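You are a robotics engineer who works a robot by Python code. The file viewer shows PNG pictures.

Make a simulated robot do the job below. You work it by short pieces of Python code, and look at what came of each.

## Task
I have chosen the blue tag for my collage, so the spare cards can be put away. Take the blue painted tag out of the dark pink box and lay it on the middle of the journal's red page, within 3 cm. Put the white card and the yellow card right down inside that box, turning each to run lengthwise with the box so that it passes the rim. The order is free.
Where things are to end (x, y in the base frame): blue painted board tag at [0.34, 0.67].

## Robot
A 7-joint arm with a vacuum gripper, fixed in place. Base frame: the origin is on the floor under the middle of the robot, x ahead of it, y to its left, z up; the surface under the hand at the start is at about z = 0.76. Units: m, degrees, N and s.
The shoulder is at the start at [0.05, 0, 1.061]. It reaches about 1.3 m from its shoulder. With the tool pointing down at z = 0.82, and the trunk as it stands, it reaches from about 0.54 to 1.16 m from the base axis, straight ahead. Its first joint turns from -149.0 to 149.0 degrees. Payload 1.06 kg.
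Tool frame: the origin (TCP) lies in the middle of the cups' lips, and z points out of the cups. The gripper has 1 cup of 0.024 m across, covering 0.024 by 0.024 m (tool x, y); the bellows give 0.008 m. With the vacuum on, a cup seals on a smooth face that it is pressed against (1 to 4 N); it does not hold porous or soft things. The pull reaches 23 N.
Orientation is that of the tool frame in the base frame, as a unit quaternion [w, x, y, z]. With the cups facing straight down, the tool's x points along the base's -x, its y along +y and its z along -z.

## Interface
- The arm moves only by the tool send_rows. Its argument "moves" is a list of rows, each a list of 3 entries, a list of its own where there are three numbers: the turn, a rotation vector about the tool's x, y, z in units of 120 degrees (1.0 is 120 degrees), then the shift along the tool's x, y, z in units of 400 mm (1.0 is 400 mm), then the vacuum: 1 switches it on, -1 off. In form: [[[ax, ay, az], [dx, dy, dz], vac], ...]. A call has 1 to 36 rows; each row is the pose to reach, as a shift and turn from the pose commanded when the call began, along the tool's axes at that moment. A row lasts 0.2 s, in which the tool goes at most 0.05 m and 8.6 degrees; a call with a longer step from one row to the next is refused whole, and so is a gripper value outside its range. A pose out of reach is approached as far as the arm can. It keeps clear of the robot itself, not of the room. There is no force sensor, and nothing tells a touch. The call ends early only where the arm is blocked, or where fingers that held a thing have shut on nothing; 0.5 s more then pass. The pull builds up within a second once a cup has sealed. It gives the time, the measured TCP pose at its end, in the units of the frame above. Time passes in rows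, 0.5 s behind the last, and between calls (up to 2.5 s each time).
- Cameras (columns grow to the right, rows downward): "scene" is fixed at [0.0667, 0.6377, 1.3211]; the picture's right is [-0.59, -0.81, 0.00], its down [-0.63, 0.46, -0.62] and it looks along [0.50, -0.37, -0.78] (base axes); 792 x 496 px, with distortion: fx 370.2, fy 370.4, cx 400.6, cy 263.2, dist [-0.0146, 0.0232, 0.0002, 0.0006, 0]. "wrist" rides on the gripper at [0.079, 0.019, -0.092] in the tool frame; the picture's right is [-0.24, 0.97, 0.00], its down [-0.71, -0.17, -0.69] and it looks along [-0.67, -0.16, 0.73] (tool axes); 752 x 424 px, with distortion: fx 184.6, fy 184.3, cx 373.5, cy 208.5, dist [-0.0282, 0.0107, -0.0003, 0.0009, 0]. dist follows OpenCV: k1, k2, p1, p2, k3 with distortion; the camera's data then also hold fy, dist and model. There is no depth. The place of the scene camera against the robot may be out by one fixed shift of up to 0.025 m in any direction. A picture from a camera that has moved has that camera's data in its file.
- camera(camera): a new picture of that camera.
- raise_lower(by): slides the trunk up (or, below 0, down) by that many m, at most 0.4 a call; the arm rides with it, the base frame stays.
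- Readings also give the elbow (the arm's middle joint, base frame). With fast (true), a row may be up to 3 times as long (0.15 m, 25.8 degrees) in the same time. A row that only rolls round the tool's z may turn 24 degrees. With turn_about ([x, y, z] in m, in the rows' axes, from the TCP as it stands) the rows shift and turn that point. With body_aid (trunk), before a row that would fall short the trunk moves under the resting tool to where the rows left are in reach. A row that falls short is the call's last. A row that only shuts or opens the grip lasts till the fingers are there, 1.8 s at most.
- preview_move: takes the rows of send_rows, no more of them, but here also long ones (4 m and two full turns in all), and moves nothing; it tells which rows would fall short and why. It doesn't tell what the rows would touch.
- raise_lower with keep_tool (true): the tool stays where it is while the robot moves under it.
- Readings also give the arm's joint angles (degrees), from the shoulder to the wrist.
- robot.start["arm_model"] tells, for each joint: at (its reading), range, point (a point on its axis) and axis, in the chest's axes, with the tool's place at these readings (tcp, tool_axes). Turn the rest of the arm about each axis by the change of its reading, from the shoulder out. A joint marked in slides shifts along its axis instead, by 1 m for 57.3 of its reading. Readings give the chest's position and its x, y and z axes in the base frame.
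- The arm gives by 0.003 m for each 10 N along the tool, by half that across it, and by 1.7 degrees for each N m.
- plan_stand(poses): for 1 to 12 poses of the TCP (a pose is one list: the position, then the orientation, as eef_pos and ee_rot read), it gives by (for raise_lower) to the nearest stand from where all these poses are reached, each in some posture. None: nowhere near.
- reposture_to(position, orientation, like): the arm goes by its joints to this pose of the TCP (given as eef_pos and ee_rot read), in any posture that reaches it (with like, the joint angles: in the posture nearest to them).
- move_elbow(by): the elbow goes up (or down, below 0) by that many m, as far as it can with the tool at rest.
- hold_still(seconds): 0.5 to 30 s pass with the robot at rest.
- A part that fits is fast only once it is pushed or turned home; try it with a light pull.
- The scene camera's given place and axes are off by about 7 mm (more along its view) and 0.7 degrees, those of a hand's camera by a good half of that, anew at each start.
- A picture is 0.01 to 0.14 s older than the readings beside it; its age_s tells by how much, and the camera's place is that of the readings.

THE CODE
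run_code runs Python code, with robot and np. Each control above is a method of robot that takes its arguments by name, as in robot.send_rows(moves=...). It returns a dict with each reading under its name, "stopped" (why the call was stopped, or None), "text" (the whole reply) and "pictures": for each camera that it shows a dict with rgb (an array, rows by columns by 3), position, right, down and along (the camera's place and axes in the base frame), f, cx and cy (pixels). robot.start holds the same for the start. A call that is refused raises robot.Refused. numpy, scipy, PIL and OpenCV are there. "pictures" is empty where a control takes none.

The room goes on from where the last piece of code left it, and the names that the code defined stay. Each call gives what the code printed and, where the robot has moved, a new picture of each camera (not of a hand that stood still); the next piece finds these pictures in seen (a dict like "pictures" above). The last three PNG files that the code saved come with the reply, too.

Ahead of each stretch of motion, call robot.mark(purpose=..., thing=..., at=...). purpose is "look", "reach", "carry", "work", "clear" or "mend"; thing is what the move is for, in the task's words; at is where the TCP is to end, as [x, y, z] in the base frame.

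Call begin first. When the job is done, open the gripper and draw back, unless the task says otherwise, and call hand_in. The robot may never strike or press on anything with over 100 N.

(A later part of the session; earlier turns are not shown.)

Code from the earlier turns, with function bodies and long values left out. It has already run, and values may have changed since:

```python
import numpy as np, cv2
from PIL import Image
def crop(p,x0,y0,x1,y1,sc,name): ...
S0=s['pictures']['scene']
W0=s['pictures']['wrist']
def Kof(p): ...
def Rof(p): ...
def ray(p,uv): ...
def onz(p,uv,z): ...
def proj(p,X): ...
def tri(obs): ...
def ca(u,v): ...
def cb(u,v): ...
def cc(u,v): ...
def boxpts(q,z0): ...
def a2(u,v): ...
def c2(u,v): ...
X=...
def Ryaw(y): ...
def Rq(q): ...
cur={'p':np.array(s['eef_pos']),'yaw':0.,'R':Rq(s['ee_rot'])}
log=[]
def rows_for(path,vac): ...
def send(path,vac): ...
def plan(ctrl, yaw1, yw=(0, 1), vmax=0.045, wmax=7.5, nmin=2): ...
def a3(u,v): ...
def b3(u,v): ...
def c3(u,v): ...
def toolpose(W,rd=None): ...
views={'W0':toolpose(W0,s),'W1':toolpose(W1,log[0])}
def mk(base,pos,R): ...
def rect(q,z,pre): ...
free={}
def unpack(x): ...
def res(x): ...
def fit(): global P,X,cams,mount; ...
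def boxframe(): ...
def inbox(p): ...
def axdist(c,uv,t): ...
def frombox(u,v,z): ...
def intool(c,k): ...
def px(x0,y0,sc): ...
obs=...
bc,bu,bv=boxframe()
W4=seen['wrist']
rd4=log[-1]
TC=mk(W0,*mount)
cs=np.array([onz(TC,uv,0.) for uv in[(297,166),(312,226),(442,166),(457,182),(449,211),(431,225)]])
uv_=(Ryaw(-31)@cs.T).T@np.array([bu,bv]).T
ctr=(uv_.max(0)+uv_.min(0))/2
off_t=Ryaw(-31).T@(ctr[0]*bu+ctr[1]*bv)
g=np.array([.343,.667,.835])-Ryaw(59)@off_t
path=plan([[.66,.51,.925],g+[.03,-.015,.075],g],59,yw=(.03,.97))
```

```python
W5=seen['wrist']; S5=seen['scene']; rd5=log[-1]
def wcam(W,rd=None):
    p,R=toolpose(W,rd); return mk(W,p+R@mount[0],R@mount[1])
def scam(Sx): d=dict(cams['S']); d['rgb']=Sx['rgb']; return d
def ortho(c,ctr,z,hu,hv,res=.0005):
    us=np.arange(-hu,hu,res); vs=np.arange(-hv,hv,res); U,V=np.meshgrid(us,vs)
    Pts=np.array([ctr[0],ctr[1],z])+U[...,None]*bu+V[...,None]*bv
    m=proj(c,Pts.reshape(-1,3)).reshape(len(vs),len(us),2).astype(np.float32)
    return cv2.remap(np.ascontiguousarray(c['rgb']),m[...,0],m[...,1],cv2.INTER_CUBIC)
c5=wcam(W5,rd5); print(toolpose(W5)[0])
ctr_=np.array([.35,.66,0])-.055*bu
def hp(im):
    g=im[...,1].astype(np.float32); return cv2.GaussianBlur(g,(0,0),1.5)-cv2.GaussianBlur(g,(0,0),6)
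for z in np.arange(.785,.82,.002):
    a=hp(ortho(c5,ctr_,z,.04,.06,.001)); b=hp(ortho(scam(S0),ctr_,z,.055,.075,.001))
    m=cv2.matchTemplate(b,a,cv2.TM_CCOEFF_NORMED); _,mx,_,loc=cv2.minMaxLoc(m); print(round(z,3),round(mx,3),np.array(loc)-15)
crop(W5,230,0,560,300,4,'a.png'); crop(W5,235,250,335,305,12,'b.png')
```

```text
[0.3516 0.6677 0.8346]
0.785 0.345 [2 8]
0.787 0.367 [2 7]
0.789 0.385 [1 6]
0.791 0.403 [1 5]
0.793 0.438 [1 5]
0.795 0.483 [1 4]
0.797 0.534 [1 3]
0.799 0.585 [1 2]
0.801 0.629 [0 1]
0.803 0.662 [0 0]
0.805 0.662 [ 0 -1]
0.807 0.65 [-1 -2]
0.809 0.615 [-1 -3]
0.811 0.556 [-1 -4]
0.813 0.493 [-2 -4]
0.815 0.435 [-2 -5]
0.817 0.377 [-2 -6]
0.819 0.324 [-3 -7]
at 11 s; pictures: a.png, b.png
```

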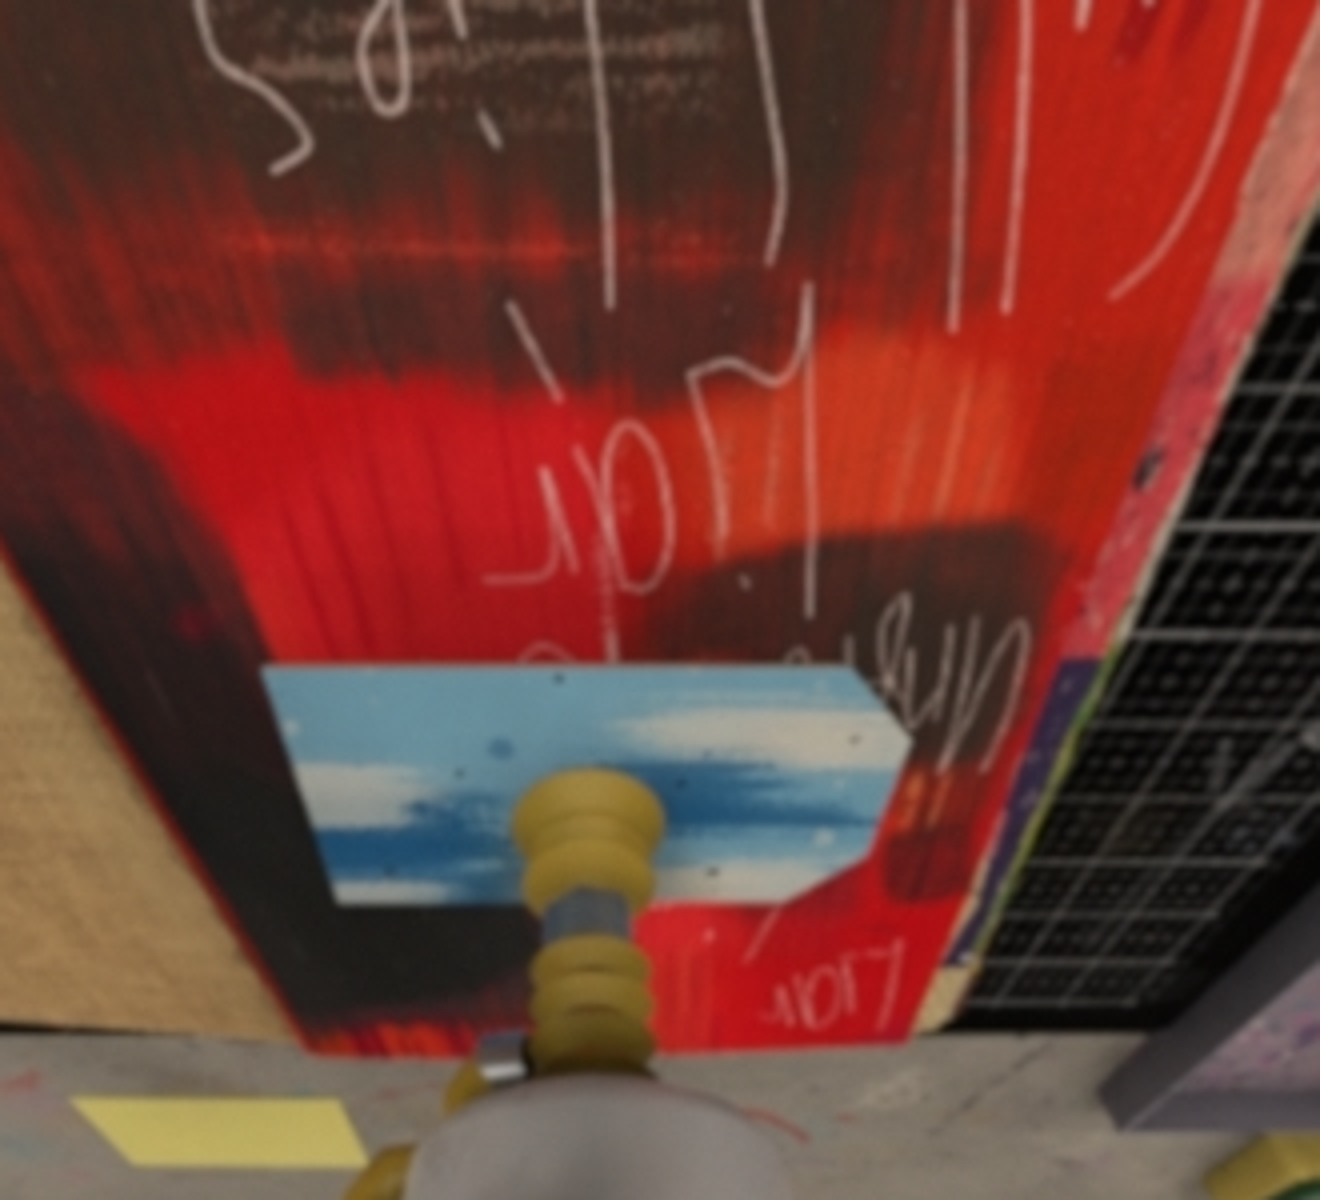

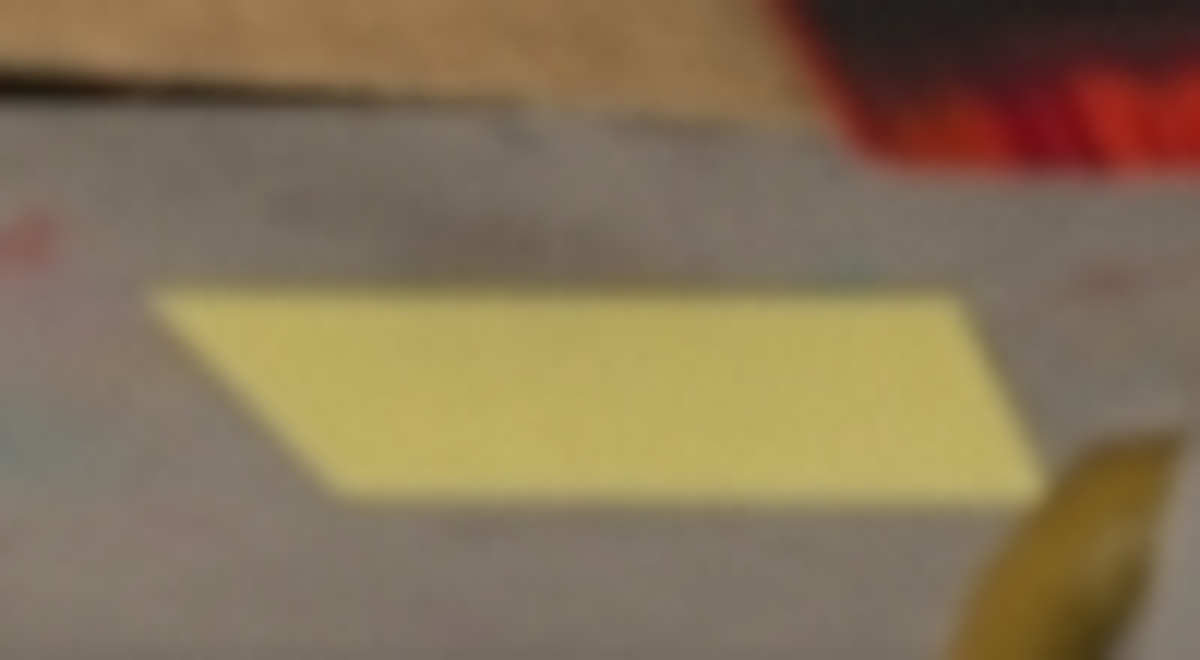

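```python
A=px(230,0,4);B=px(235,250,12)
views['W5']=toolpose(W5,rd5)
obs+=[('W5',k,v,.7) for k,v in dict(yFR=B(138,286),yNR=B(960,292),yNL=B(1056,501),yFL=B(338,498),redfl=A(305,1055),rednl=A(910,1042)).items()]
for k,a,b in[('p1',(609,308),(960,742)),('p2',(811,618),(772,840)),('p3',(1110,298),(892,976)),('p4',(483,580),(853,660))]:
    obs+=[('W5',k,A(*a),.7),('S',k,a2(*b),.6)]; free[k]=onz(c5,A(*a),.803)
fit(); bc,bu,bv=boxframe()
print('yellow',inbox(np.r_[X[24:26],0]),'wall foot',[inbox(onz(cams['S'],uv,.76)) for uv in[(0,380),(183,176)]])
print('rail',[inbox(tri([(cams['S'],a),(cams['W0'],b)])[0]) for a,b in[((140,62),(430,308))]])
for uv in[(142,66),(0,165),(132,55),(0,133)]:
    o,d=ray(cams['S'],uv); print([inbox(o+d*((uu-inbox(o)[0])/(d@bu))) for uu in(.22,.25)])
pn=P['tcpW5']; print('now',pn,'tag',pn+Ryaw(59)@off_t)
zp=np.mean([P[k][2] for k in('p1','p2','p3','p4')]); print('page',zp)
assert abs(zp-.8035)<.004
cur['p']=pn.copy()
g=np.array([.344,.667,zp+.0005])-Ryaw(59)@off_t
path=plan([g+[0,0,.012],g],59,vmax=.016)
r=send(path+[path[-1]]*2,[1]*(len(path)+1)+[-1])
```

```text
cost 21.58710333063917 80
scene [-0.0095  0.0022  0.0052 -0.0016 -0.0075  0.0022] 
wrist [-0.0002 -0.0019  0.0043  0.0002 -0.0051 -0.0018] [0.0009 0.0005 0.001  0.0023 0.002  0.0029]
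box [0.7593 0.4659 0.7906 0.1477 0.1084 0.0876 0.7629] [0.0011 0.001  0.0038 0.0008 0.0007 0.0007 0.0015] 45.29779110245733
white [ 0.6239  0.0993 -0.782   0.1274  0.0763] [0.0014 0.0017 0.0062 0.001  0.0007] -44.80609083153555
yellow [ 0.6721  0.7435 -0.7833  0.1283  0.077 ] [0.0022 0.0012 0.0071 0.001  0.001 ] -44.87867963861248
z 0.7605196892259395 0.0017292147786461098
redfl [0.4997 0.6967 0.8048] [0.0025 0.0012 0.0023]
redfr [0.3358 0.5037 0.804 ] [0.0026 0.002  0.0058]
rednr [0.2006 0.6179 0.8052] [0.0013 0.0013 0.0041]
rednl [0.3643 0.8229 0.8044] [0.0015 0.0016 0.002 ]
paper [0.519  0.337  0.7657] [0.0012 0.0013 0.0018]
flFR [0.745  0.3776 0.7652] [0.002  0.0035 0.0041]
flFL [0.8478 0.4802 0.7655] [0.0037 0.0015 0.0033]
o5 [0.8304 0.4659 0.7651] [0.003  0.0016 0.0032]
p1 [0.3043 0.6231 0.8016] [0.0012 0.001  0.0033]
p2 [0.3091 0.6795 0.8051] [0.0012 0.0013 0.0024]
p3 [0.2558 0.6683 0.8043] [0.0012 0.0012 0.002 ]
p4 [0.3471 0.637  0.7989] [0.0023 0.0012 0.0047]
res ('W0', 'rNR') [-0.7676 -2.3338]
yellow [ 0.1359 -0.2573  0.    ] wall foot [array([ 0.2813, -0.4906,  0.76  ]), array([0.2682, 0.0246, 0.76  ])]
rail [array([-0.2921, -0.5507,  1.2635])]
[array([0.22  , 0.0236, 1.0195]), array([0.25  , 0.0563, 1.0039])]
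[array([ 0.22  , -0.2902,  1.0219]), array([ 0.25  , -0.2733,  1.0064])]
[array([0.22  , 0.0146, 1.0419]), array([0.25  , 0.0469, 1.0275])]
[array([ 0.22  , -0.2599,  1.0502]), array([ 0.25  , -0.2415,  1.0362])]
now [0.3515 0.6673 0.8352] tag [0.3475 0.6649 0.8352]
page 0.802495587523866
t: 13.3
eef_pos: [0.3462, 0.6711, 0.8041]
ee_rot: [0.0, -0.492, 0.871, 0.001]
joint angles: [-66.1, 85.1, 7.6, 7.1, 0.1, -85.1, 7.2]
elbow: [0.3087, 0.5822, 1.0061]
joints allow a turn about the tool's z of: [160.0, -180.0]
trunk travel left (down, up): [-0.556, 0.154]
chest position: [0.0005, 0.0004, 1.0597]
chest axes: [[1.0, 0.0, 0.0], [0.0, 1.0, -0.0001], [0.0, 0.0001, 1.0]]
stopped None cmd [0.348  0.6694 0.803 ] rot err [ 0.0997  0.0564 -0.0786]
at 13 s; pictures: scene, wrist
```

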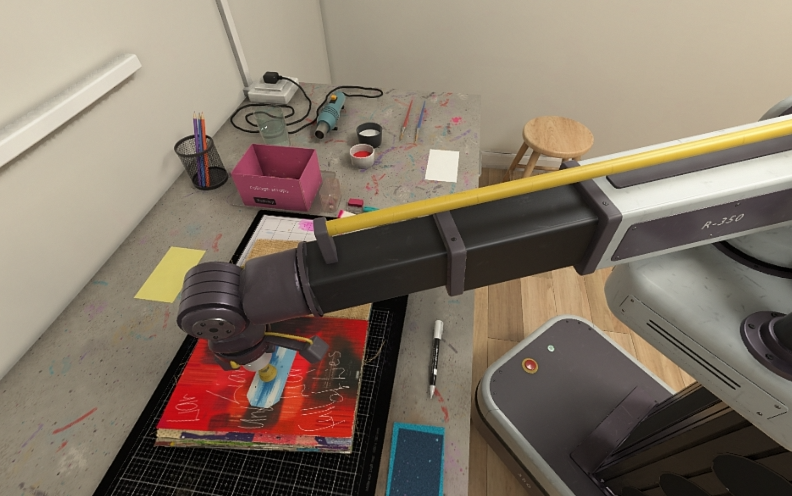

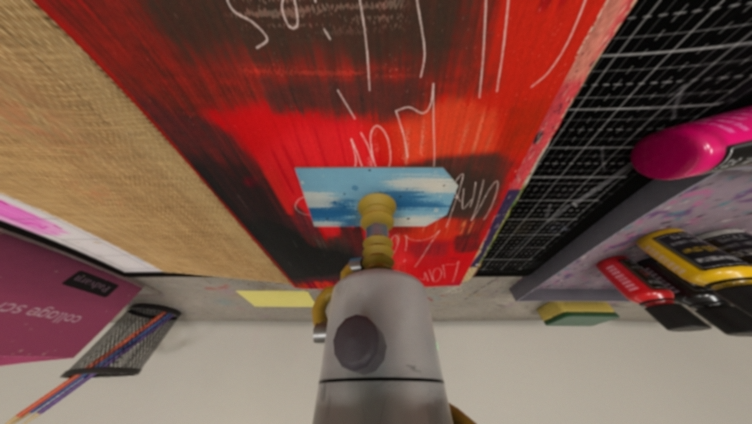

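```python
cur['p']=(cur['p']+toolpose(seen['wrist'],log[-1])[0])/2
up=cur['p']+[.012,.003,.04]
robot.mark(purpose='clear',thing='blue painted tag',at=up.tolist())
r=send(plan([cur['p']+[0,0,.025],up],59),-1)
yc=np.r_[X[24:26],X[29]]
robot.mark(purpose='reach',thing='yellow card',at=(yc-[0,0,.003]).tolist())
g=yc+[0,0,.03]
path=plan([cur['p']+[.07,.015,.03],g+[-.02,-.005,.1],g],59)
print(len(path),robot.preview_move(moves=rows_for(path,-1))['text'])
r=send(path,-1)
```

```text
t: 14.3
eef_pos: [0.3589, 0.6749, 0.8438]
ee_rot: [-0.001, -0.492, 0.871, 0.001]
joint angles: [-65.4, 88.2, 7.8, 7.3, 0.2, -88.3, 6.4]
elbow: [0.3141, 0.5839, 1.0417]
joints allow a turn about the tool's z of: [160.0, -170.0]
trunk travel left (down, up): [-0.556, 0.154]
chest position: [0.0005, 0.0005, 1.0597]
chest axes: [[1.0, 0.0, 0.0], [0.0, 1.0, -0.0002], [0.0, 0.0002, 1.0]]
stopped None cmd [0.359  0.673  0.8439] rot err [ 0.0433  0.1561 -0.0786]
10 every row is in reach
t: 16.8
eef_pos: [0.6722, 0.7424, 0.7899]
ee_rot: [-0.001, -0.492, 0.871, 0.0]
joint angles: [-50.0, 85.4, 14.3, 13.9, 0.1, -85.5, -8.9]
elbow: [0.6058, 0.6654, 0.9904]
joints allow a turn about the tool's z of: [180.0, -160.0]
trunk travel left (down, up): [-0.556, 0.154]
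chest position: [0.0005, 0.0004, 1.0598]
chest axes: [[1.0, 0.0, 0.0], [0.0, 1.0, -0.0001], [0.0, 0.0001, 1.0]]
stopped None cmd [0.6721 0.7435 0.7905] rot err [-0.0564  0.0997 -0.0786]
at 17 s; pictures: scene, wrist
```

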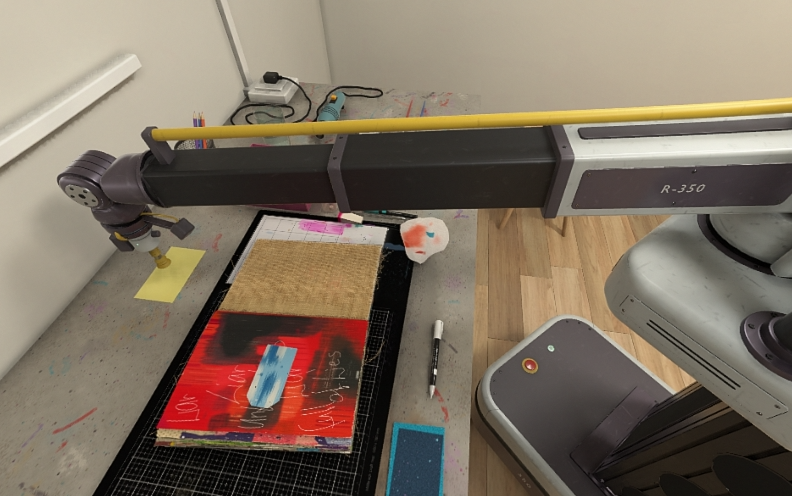

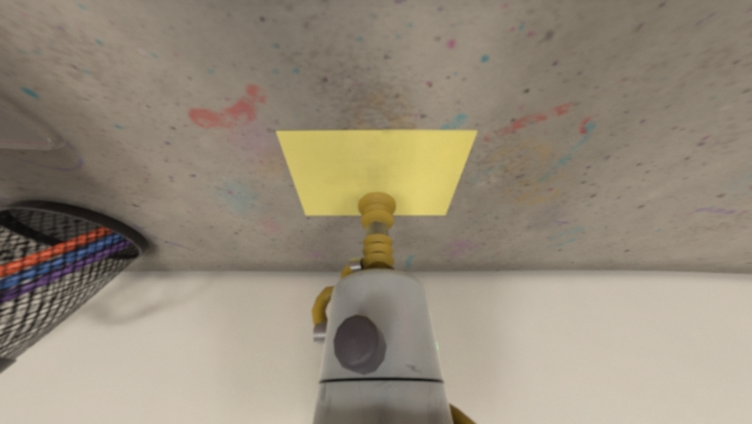

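```python
W7=seen['wrist']; S7=seen['scene']; rd7=log[-1]
def refine(rgb,q,f,skip=None):
    # sub-pixel quad from edge fits; f maps rgb to a scalar, high inside
    from scipy.ndimage import map_coordinates
    g=f(rgb.astype(float)); q=np.array(q,float); L=[]
    for i in range(4):
        a,b=q[i],q[(i+1)%4]; d=(b-a)/np.linalg.norm(b-a); n=np.array([-d[1],d[0]]); pts=[]
        for t in np.linspace(.08,.92,40):
            c=a+t*(b-a)
            if skip and skip(c): continue
            ss=np.linspace(-4,4,33); v=map_coordinates(g,[c[1]+ss*n[1],c[0]+ss*n[0]],order=1); w=np.diff(v)**2
            pts.append(c+n*((ss[1:]+ss[:-1])/2@w/w.sum()))
        pts=np.array(pts); m=pts.mean(0); nn=np.linalg.svd(pts-m)[2][1]; L.append(np.r_[nn,-nn@m])
    out=[np.cross(L[i-1],L[i]) for i in range(4)]; return np.array([o[:2]/o[2] for o in out])
cupzone=lambda c:(352<c[0]<402 and c[1]>186) or (305<c[0]<440 and c[1]>256)
q=refine(W7['rgb'],[(276,130),(477,130),(446,215),(305,215)],lambda a:a[...,1]-a[...,2],cupzone); print(q)
views['W7']=toolpose(W7,rd7)
obs+=[('W7',k,v,.4) for k,v in zip(('yFR','yNR','yNL','yFL'),q)]
fit(); bc,bu,bv=boxframe(); print(P['tcpW7'])
print('tag',[onz(cams['S'],uv,.805) for uv in[(269,346),(297,348),(281,400),(247,396),(272,407),(251,405)]])
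```

```text
[[274.8589 129.7257]
 [477.6661 129.3316]
 [445.1341 214.8235]
 [305.087  215.0261]]
cost 22.21211965995394 84
scene [-0.0097  0.002   0.0052 -0.0012 -0.0077  0.0022] 
wrist [-0.0002 -0.0019  0.0043 -0.0003 -0.0054 -0.0015] [0.0008 0.0005 0.0009 0.0018 0.0019 0.0026]
box [0.7594 0.466  0.7901 0.1478 0.1085 0.0877 0.7629] [0.001  0.0008 0.0033 0.0008 0.0007 0.0007 0.0014] 45.26966213164507
white [ 0.6239  0.0993 -0.7822  0.1274  0.0762] [0.0014 0.0016 0.006  0.001  0.0007] -44.81740179586148
yellow [ 0.6725  0.7437 -0.7797  0.1284  0.077 ] [0.0012 0.0008 0.0037 0.0008 0.0006] -44.67395120447222
z 0.7603020138119722 0.0012633249534416548
redfl [0.4998 0.6968 0.8047] [0.0023 0.001  0.0022]
redfr [0.3358 0.5037 0.8038] [0.0026 0.002  0.0058]
rednr [0.2006 0.618  0.805 ] [0.0012 0.0011 0.004 ]
rednl [0.3644 0.8231 0.8045] [0.0013 0.0014 0.0019]
paper [0.5191 0.3371 0.7655] [0.0012 0.0013 0.0016]
flFR [0.7451 0.3777 0.7652] [0.002  0.0035 0.004 ]
flFL [0.8479 0.4802 0.7654] [0.0037 0.0014 0.0033]
o5 [0.8306 0.4659 0.7651] [0.0029 0.0015 0.0031]
p1 [0.3042 0.6232 0.8015] [0.0011 0.0009 0.0033]
p2 [0.3091 0.6797 0.8051] [0.0011 0.0012 0.0023]
p3 [0.2558 0.6684 0.8043] [0.0011 0.001  0.002 ]
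p4 [0.3471 0.6371 0.7988] [0.0022 0.0011 0.0046]
res ('W0', 'rNR') [-0.7492 -2.328 ]
[0.6718 0.7431 0.7906]
tag [array([0.3865, 0.6526, 0.805 ]), array([0.358 , 0.6192, 0.805 ]), array([0.2992, 0.6726, 0.805 ]), array([0.3327, 0.7091, 0.805 ]), array([0.2977, 0.6868, 0.805 ]), array([0.3175, 0.7093, 0.805 ])]
at 17 s; pictures: none, as the robot has not moved
```

```python
cur['p']=P['tcpW7'].copy()
g=np.r_[X[24:26],X[29]-.0035]
path=plan([g+[0,0,.015],g],59,vmax=.017)
r=send(path,[-1]*(len(path)-2)+[1,1])
for n,a,b in[('tipA',c3(113,558),(543,242)),('tipB',c3(72,556),(560,242)),('rim',c3(75,726),(562,168)),('base',c3(150,892),(515,136))]:
    t=tri([(cams['S'],a),(cams['W1'],b)]); print(n,inbox(t[0]),t[1])
```

```text
t: 18.1
eef_pos: [0.6709, 0.7457, 0.7602]
ee_rot: [0.0, -0.492, 0.871, 0.001]
joint angles: [-50.2, 83.6, 14.5, 14.0, 0.1, -83.7, -8.8]
elbow: [0.6054, 0.6685, 0.963]
joints allow a turn about the tool's z of: [180.0, -160.0]
trunk travel left (down, up): [-0.556, 0.154]
chest position: [0.0001, -0.0, 1.0599]
chest axes: [[1.0, 0.0, 0.0004], [0.0, 1.0, 0.0003], [-0.0004, -0.0003, 1.0]]
stopped None cmd [0.6725 0.7437 0.7568] rot err [ 0.0997  0.0564 -0.0786]
tipA [0.1774 0.074  0.9073] [0.0003, 0.0003]
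tipB [0.199  0.0765 0.9052] [0.0002, 0.0002]
rim [0.1794 0.0074 0.867 ] [0.0004, 0.0004]
base [0.1906 0.0149 0.7709] [0.0007, 0.0007]
at 18 s; pictures: scene, wrist
```

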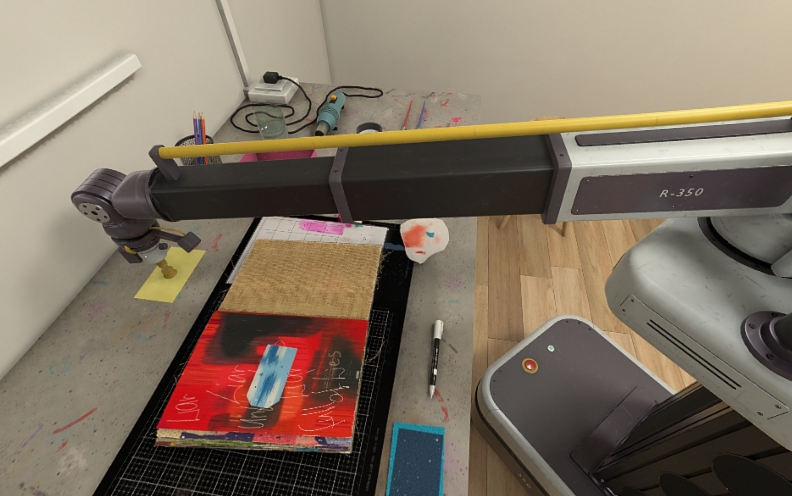

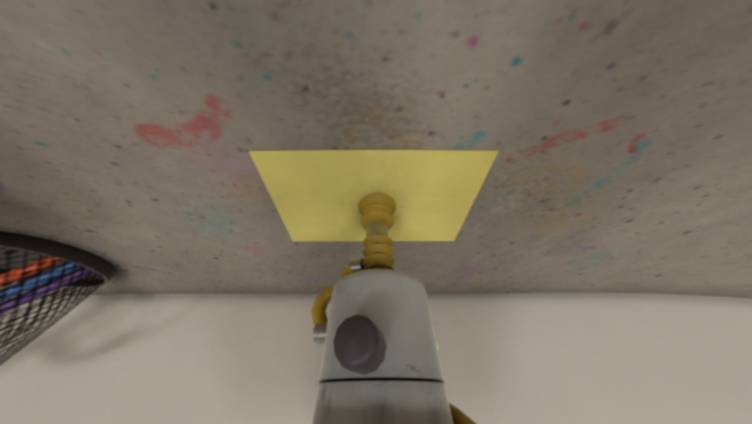

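```python
robot.mark(purpose='carry',thing='yellow card',at=frombox(0,0,.769).tolist())
p0=cur['p']
path=plan([p0+[0,0,.11],frombox(.07,-.22,.91),frombox(0,-.05,.915),frombox(0,0,.875)],-31,yw=(.05,.97))
for p,y in path: print(inbox(p),round(y))
print(robot.preview_move(moves=rows_for(path,1))['text'])
r=send(path,1)
```

```text
[ 0.1357 -0.2569  0.7715] 59
[ 0.1317 -0.2541  0.8003] 55
[ 0.1211 -0.2447  0.8321] 48
[ 0.1085 -0.2311  0.8538] 40
[ 0.0956 -0.215   0.869 ] 33
[ 0.0831 -0.1976  0.8797] 26
[ 0.0712 -0.1792  0.8874] 18
[ 0.0598 -0.1601  0.8929] 11
[ 0.0489 -0.14    0.8965] 4
[ 0.0383 -0.1188  0.8986] -4
[ 0.0279 -0.0957  0.8991] -11
[ 0.0176 -0.0698  0.8974] -19
[ 0.0072 -0.0386  0.8919] -26
[ 0.0011 -0.0125  0.8827] -31
[0.    0.    0.875] -31
every row is in reach
t: 21.5
eef_pos: [0.7593, 0.4702, 0.8752]
ee_rot: [0.001, 0.266, 0.964, 0.0]
joint angles: [-33.6, 90.5, 10.8, 10.4, -0.2, -90.3, 64.5]
elbow: [0.6748, 0.414, 1.0668]
joints allow a turn about the tool's z of: [100.0, -230.0]
trunk travel left (down, up): [-0.556, 0.154]
chest position: [0.0005, 0.0004, 1.0598]
chest axes: [[1.0, 0.0, 0.0], [0.0, 1.0, -0.0001], [0.0, 0.0001, 1.0]]
stopped None cmd [0.7594 0.466  0.875 ] rot err [-0.0306 -0.1104  0.1481]
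at 22 s; pictures: scene, wrist
```

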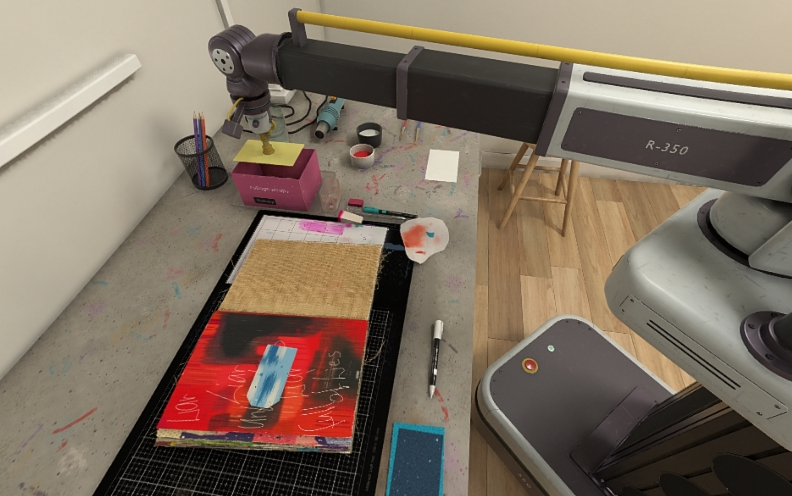

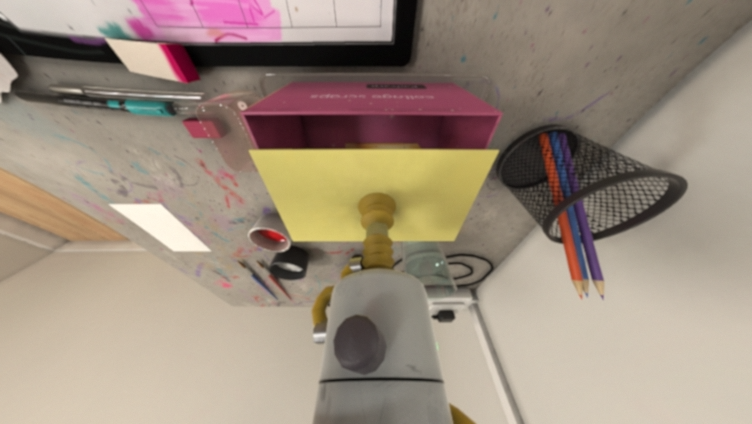

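```python
W9=seen['wrist']; S9=seen['scene']; rd9=log[-1]
c9=wcam(W9,rd9); t9=toolpose(W9,rd9)[0]; print('tcp',inbox(t9),inbox(toolpose(W9)[0]))
q=refine(W9['rgb'],[(249,150),(499,150),(454,241),(292,241)],lambda a:a[...,1]-a[...,2],cupzone); print(q)
for dz in(0,.002):
    cc4=np.array([inbox(onz(c9,v,t9[2]+dz)) for v in q]); print(cc4,cc4.mean(0))
crop(W9,230,70,520,250,5,'a.png')
im=np.array(Image.open('a.png'))
for k in('rNL','rNR','bNL','bNR','rFL','rFR'):
    uv=(proj(c9,P[k])[0]+.5-[230,70])*5; cv2.circle(im,tuple(uv.round().astype(int)),3,(0,255,0),-1)
Image.fromarray(im).save('a.png')
```

```text
tcp [ 0.003  -0.0031  0.8748] [ 0.003  -0.0031  0.8745]
[[247.156  148.4383]
 [499.7848 148.7556]
 [453.5598 240.6313]
 [292.2772 241.0172]]
[[-0.063  -0.0423  0.8748]
 [ 0.065  -0.0426  0.8748]
 [ 0.0649  0.0347  0.8748]
 [-0.0632  0.0356  0.8748]] [ 0.0009 -0.0037  0.8748]
[[-0.0615 -0.0432  0.8768]
 [ 0.0635 -0.0435  0.8768]
 [ 0.0635  0.032   0.8768]
 [-0.0618  0.0328  0.8768]] [ 0.0009 -0.0055  0.8768]
at 22 s; pictures: a.png
```

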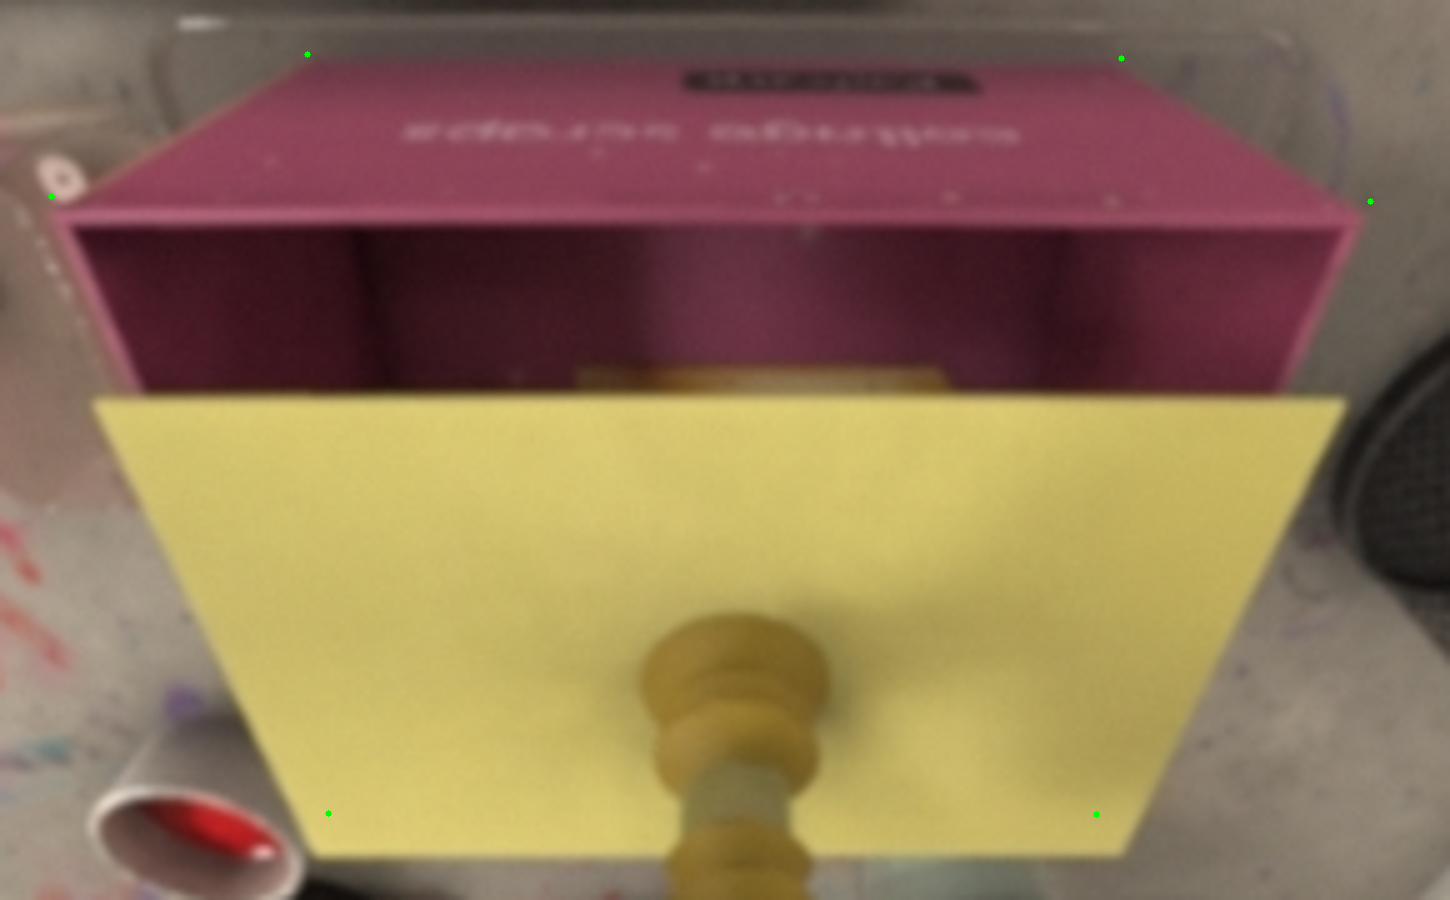

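```python
def handpic(Sx,t,R,box,sc,name):
    crop(Sx,*box,sc,name); im=np.array(Image.open(name))
    for h,col in((.07,(255,0,0)),(.085,(0,255,0)),(.10,(0,200,255))):
        for rr in(.03,.04,.05):
            uv=(proj(cams['S'],t+R@[-rr,0,-h])[0]+.5-box[:2])*sc; cv2.circle(im,tuple(uv.round().astype(int)),4,col,-1)
    Image.fromarray(im).save(name)
handpic(S7,P['tcpW7'],Ryaw(59),(85,190,205,280),10,'a.png')
handpic(S5,P['tcpW5'],Ryaw(59),(180,290,340,400),8,'b.png')
handpic(S9,t9,Ryaw(-31),(210,80,310,170),10,'c.png')
```

```text
at 22 s; pictures: a.png, b.png, c.png
```

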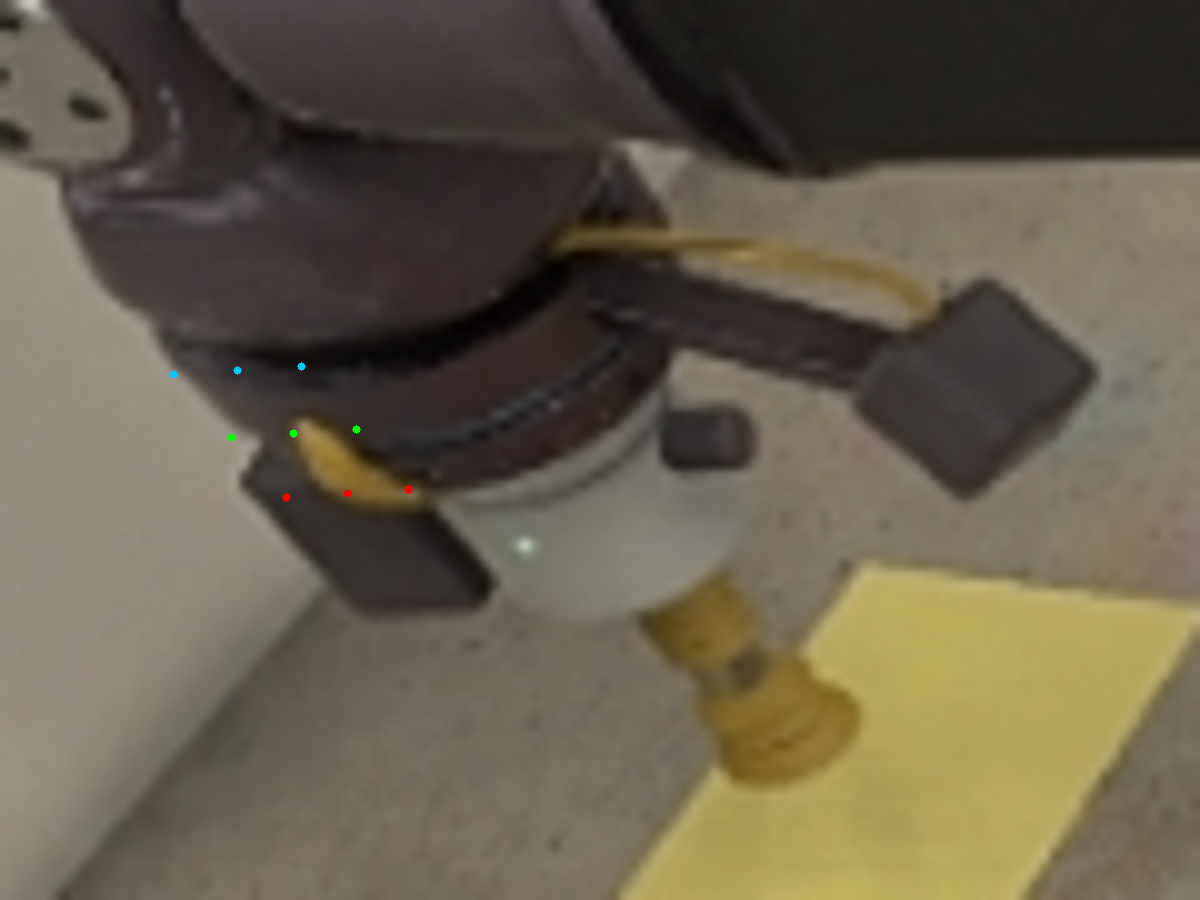

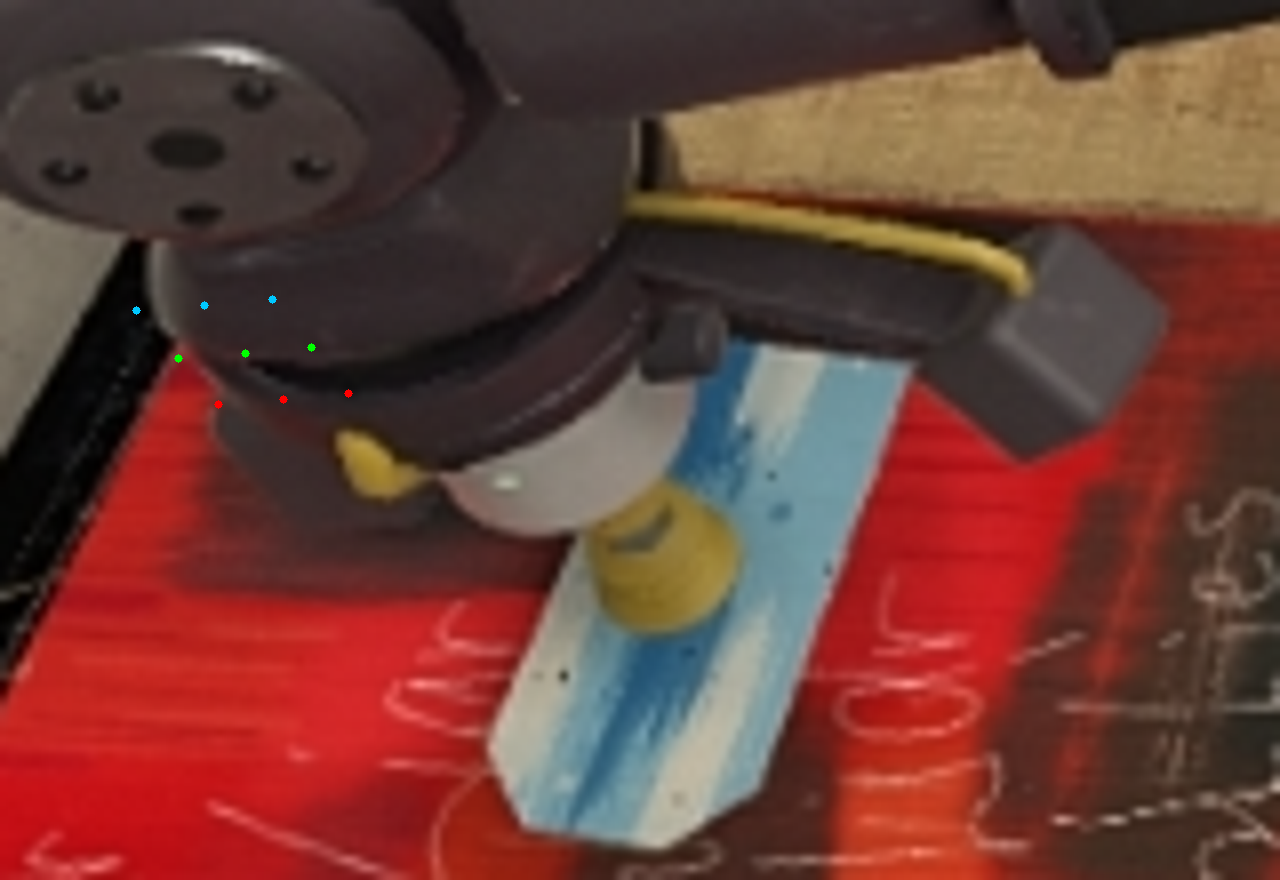

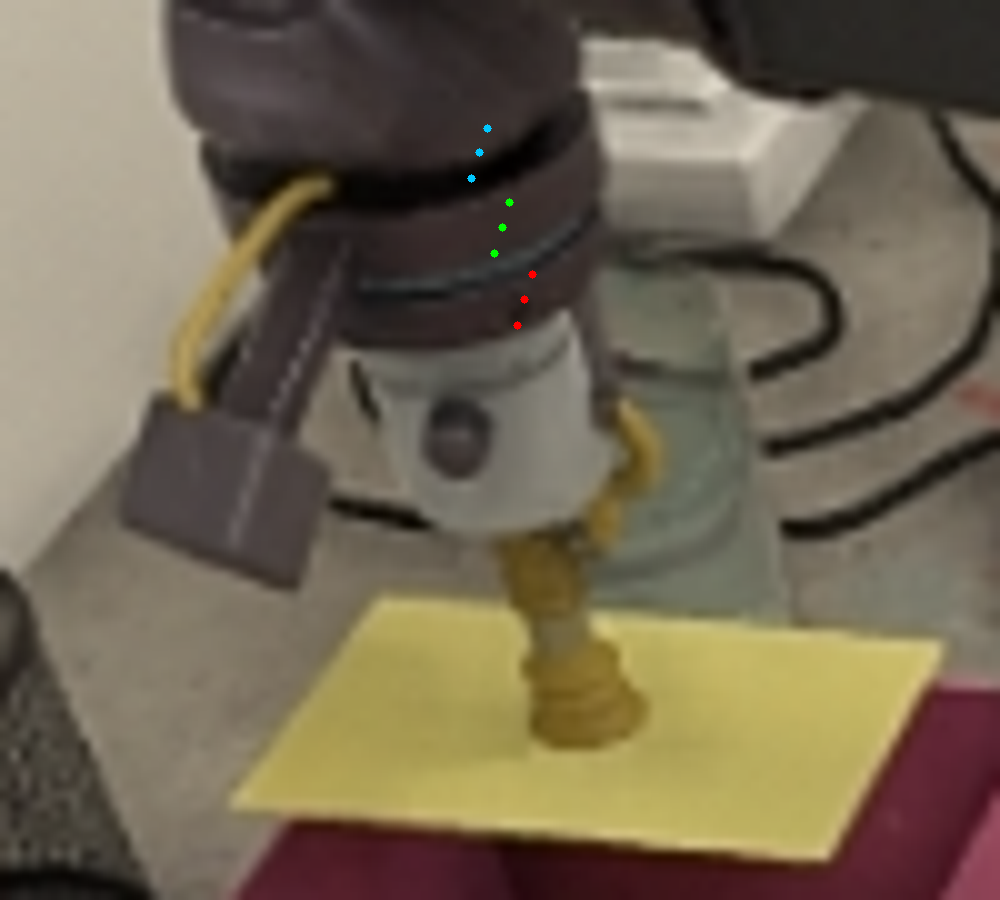

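```python
A=px(85,190,10);B=px(180,290,8);C=px(210,80,10)
s7=intool(cams['S'],'W7'); s5=intool(cams['S'],'W5'); R9=Ryaw(-31); s9=mk(S0,R9.T@(cams['S']['position']-t9),R9.T@Rof(cams['S']))
for n,o in[('top',[(s7,A(240,480)),(s5,B(210,420))]),('bot',[(s7,A(358,612)),(s5,B(305,552))]),('camlow',[(s7,A(965,500)),(s5,B(1025,462))]),('camin',[(s7,A(852,400)),(s5,B(915,365))])]:
    t=tri(o); print(n,t,(R9@t[0])@bv,(R9@(t[0]*[1,-1,1]))@bv)
```

```text
top (array([-0.0414,  0.0132, -0.0877]), [0.0004, 0.0004]) 0.03706138985149714 0.04332120492176515
bot (array([-0.033 ,  0.0237, -0.0647]), [0.0007, 0.0007]) 0.026384980207405085 0.03765798123140611
camlow (array([ 0.0824,  0.0332, -0.0919]), [0.0002, 0.0002]) -0.08793942660797482 -0.07217029478842184
camin (array([ 0.0691,  0.0244, -0.1074]), [0.0001, 0.0001]) -0.07295196214104856 -0.06138879360077987
at 22 s; pictures: none, as the robot has not moved
```

```python
cur['p']=t9+[0,0,.0005]
g=frombox(.002,-.002,.768)
path=plan([g+[0,0,.09],g],-31,vmax=.025)
r=send(path+[path[-1]]*2,[1]*(len(path)+1)+[-1])
print(inbox(toolpose(robot.camera(camera='wrist')['pictures']['wrist'],r)[0]))
```

```text
t: 23.6
eef_pos: [0.7572, 0.4676, 0.7679]
ee_rot: [-0.002, 0.266, 0.964, 0.002]
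joint angles: [-33.4, 83.3, 10.9, 10.5, 0.3, -83.3, 64.2]
elbow: [0.6776, 0.4112, 0.9699]
joints allow a turn about the tool's z of: [100.0, -230.0]
trunk travel left (down, up): [-0.556, 0.154]
chest position: [0.0005, 0.0005, 1.0597]
chest axes: [[1.0, 0.0, 0.0], [0.0, 1.0, -0.0002], [0.0, 0.0002, 1.0]]
stopped None cmd [0.7594 0.4688 0.768 ] rot err [0.2821 0.1596 0.1481]
[-0.0001 -0.0029  0.7681]
at 24 s; pictures: scene, wrist
```

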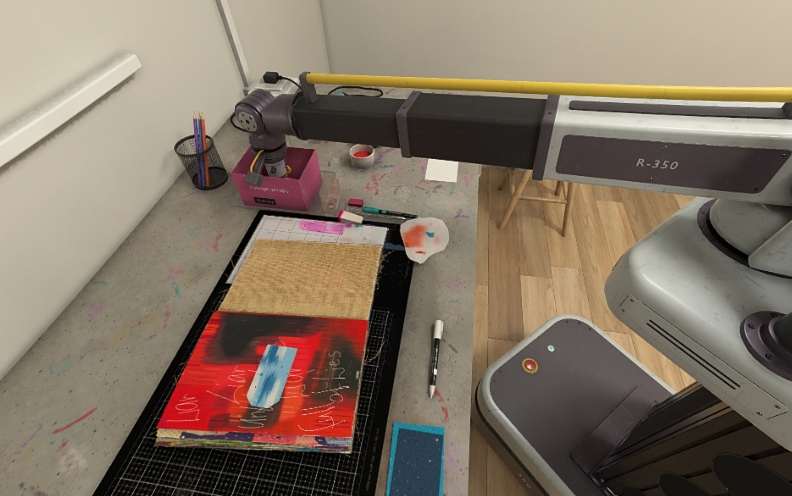

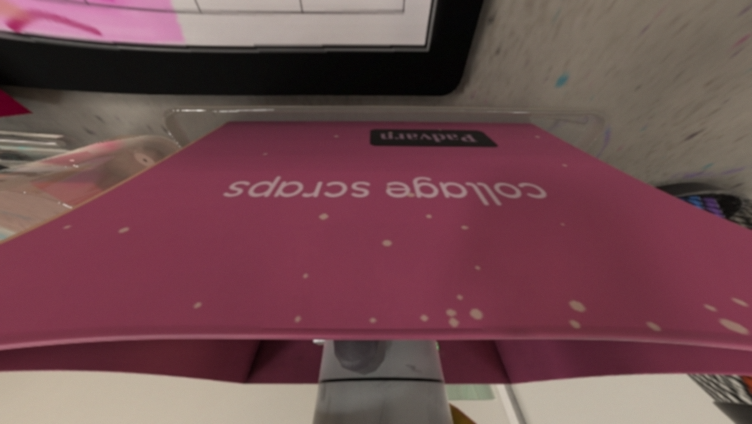

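```python
g=cur['p']+[0,0,.112]
robot.mark(purpose='clear',thing='yellow card',at=g.tolist())
r=send(plan([g],-31,vmax=.04),-1)
```

```text
t: 25.0
eef_pos: [0.757, 0.4656, 0.8777]
ee_rot: [-0.002, 0.266, 0.964, 0.002]
joint angles: [-33.3, 90.7, 10.7, 10.3, 0.3, -90.8, 64.1]
elbow: [0.6745, 0.4114, 1.069]
joints allow a turn about the tool's z of: [100.0, -230.0]
trunk travel left (down, up): [-0.556, 0.154]
chest position: [0.0006, 0.0004, 1.0597]
chest axes: [[1.0, 0.0, -0.0001], [0.0, 1.0, -0.0001], [0.0001, 0.0001, 1.0]]
stopped None cmd [0.7594 0.4688 0.88  ] rot err [0.2821 0.1596 0.1481]
at 25 s; pictures: scene, wrist
```

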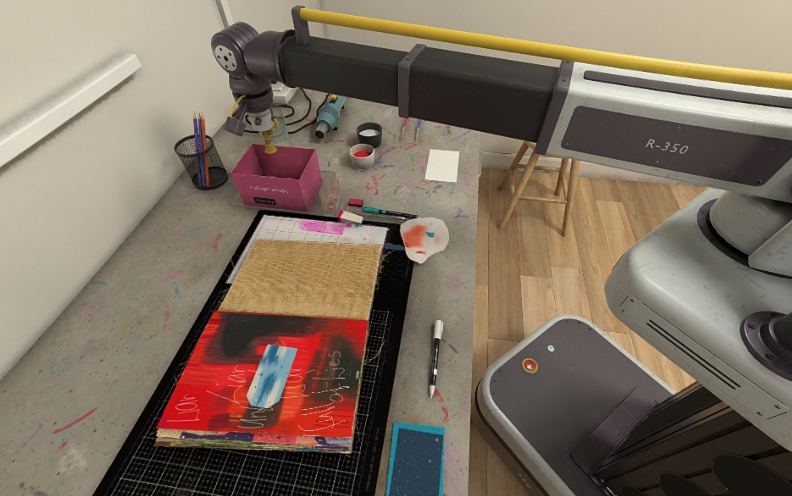

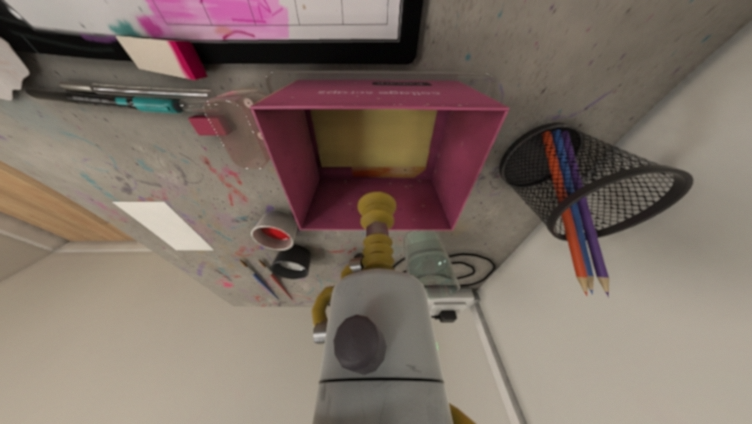

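```python
W11=seen['wrist']; rd11=log[-1]; c11=wcam(W11,rd11)
print('yellow far corners',[inbox(onz(c11,uv,.768)) for uv in[(322,167),(425,167)]])
cur['p']=(cur['p']+toolpose(W11,rd11)[0])/2
wc=np.r_[X[19:21],X[29]]
robot.mark(purpose='reach',thing='white card',at=(wc-[0,0,.002]).tolist())
g=wc+[0,0,.03]
path=plan([cur['p']+[-.04,-.1,.03],g+[.005,.015,.12],g],59,yw=(0,.96))
pv=robot.preview_move(moves=rows_for(path+[(wc-[0,0,.003],59)],-1))['text']; print(len(path),pv)
assert 'every row' in pv
r=send(path,-1)
```

```text
yellow far corners [array([-0.066 ,  0.0349,  0.768 ]), array([0.0595, 0.0343, 0.768 ])]
15 every row is in reach
t: 28.4
eef_pos: [0.6244, 0.1014, 0.7902]
ee_rot: [0.0, -0.493, 0.87, 0.002]
joint angles: [-9.8, 82.5, 3.3, 2.9, 0.2, -82.5, -49.2]
elbow: [0.5258, 0.0819, 0.9983]
joints allow a turn about the tool's z of: [220.0, -120.0]
trunk travel left (down, up): [-0.556, 0.154]
chest position: [0.0006, 0.0004, 1.0598]
chest axes: [[1.0, 0.0, -0.0001], [0.0, 1.0, -0.0001], [0.0001, 0.0001, 1.0]]
stopped None cmd [0.6239 0.0993 0.7903] rot err [0.1995 0.1129 0.0776]
at 28 s; pictures: scene, wrist
```

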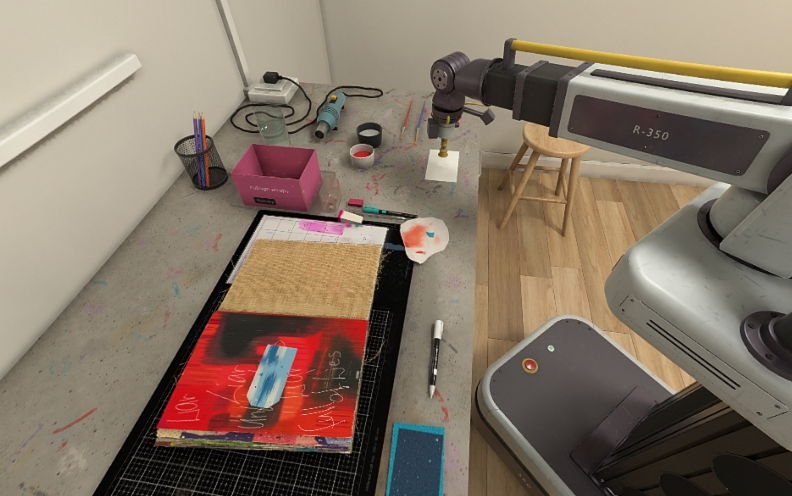

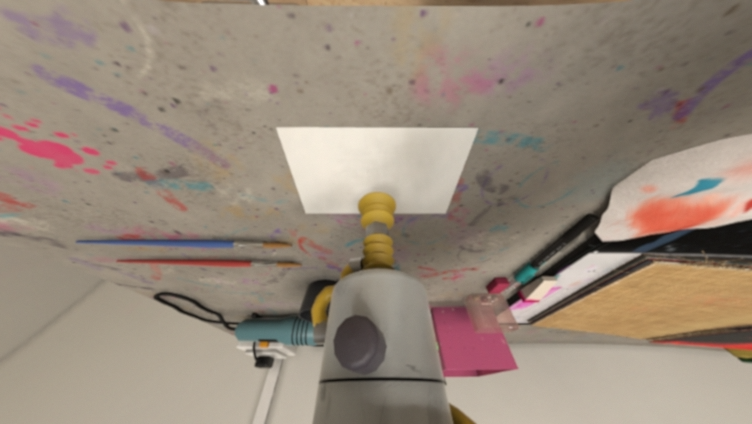

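```python
W12=seen['wrist']; rd12=log[-1]; c12=wcam(W12,rd12); t12=toolpose(W12,rd12)[0]
q=refine(W12['rgb'],[(276,127),(478,128),(446,213),(305,213)],lambda a:a.mean(-1),cupzone)
w4=np.array([onz(c12,v,X[29]) for v in q]); e=(w4[0]-w4[1])+(w4[3]-w4[2]); wang=np.degrees(np.arctan2(e[1],e[0])); print(w4.mean(0),np.linalg.norm(e)/2,wang,t12)
cur['p']=t12.copy()
g=w4.mean(0)-[0,0,.0028]; assert np.linalg.norm((g-t12)[:2])<.008
path=plan([g+[0,0,.015],g],59,vmax=.017)
r=send(path,[-1]*(len(path)-2)+[1,1])
```

```text
[0.6233 0.0996 0.7603] 0.12691985083724983 -44.79750596378159 [0.6243 0.1003 0.7901]
t: 29.8
eef_pos: [0.6232, 0.0983, 0.7573]
ee_rot: [0.0, -0.493, 0.87, 0.001]
joint angles: [-9.7, 79.4, 3.4, 3.1, 0.1, -79.5, -49.3]
elbow: [0.5286, 0.0833, 0.9707]
joints allow a turn about the tool's z of: [220.0, -120.0]
trunk travel left (down, up): [-0.556, 0.154]
chest position: [0.0004, 0.0003, 1.0598]
chest axes: [[1.0, 0.0, 0.0001], [0.0, 1.0, 0.0], [-0.0001, 0.0, 1.0]]
stopped None cmd [0.6233 0.0996 0.7575] rot err [0.0997 0.0564 0.0776]
at 30 s; pictures: scene, wrist
```

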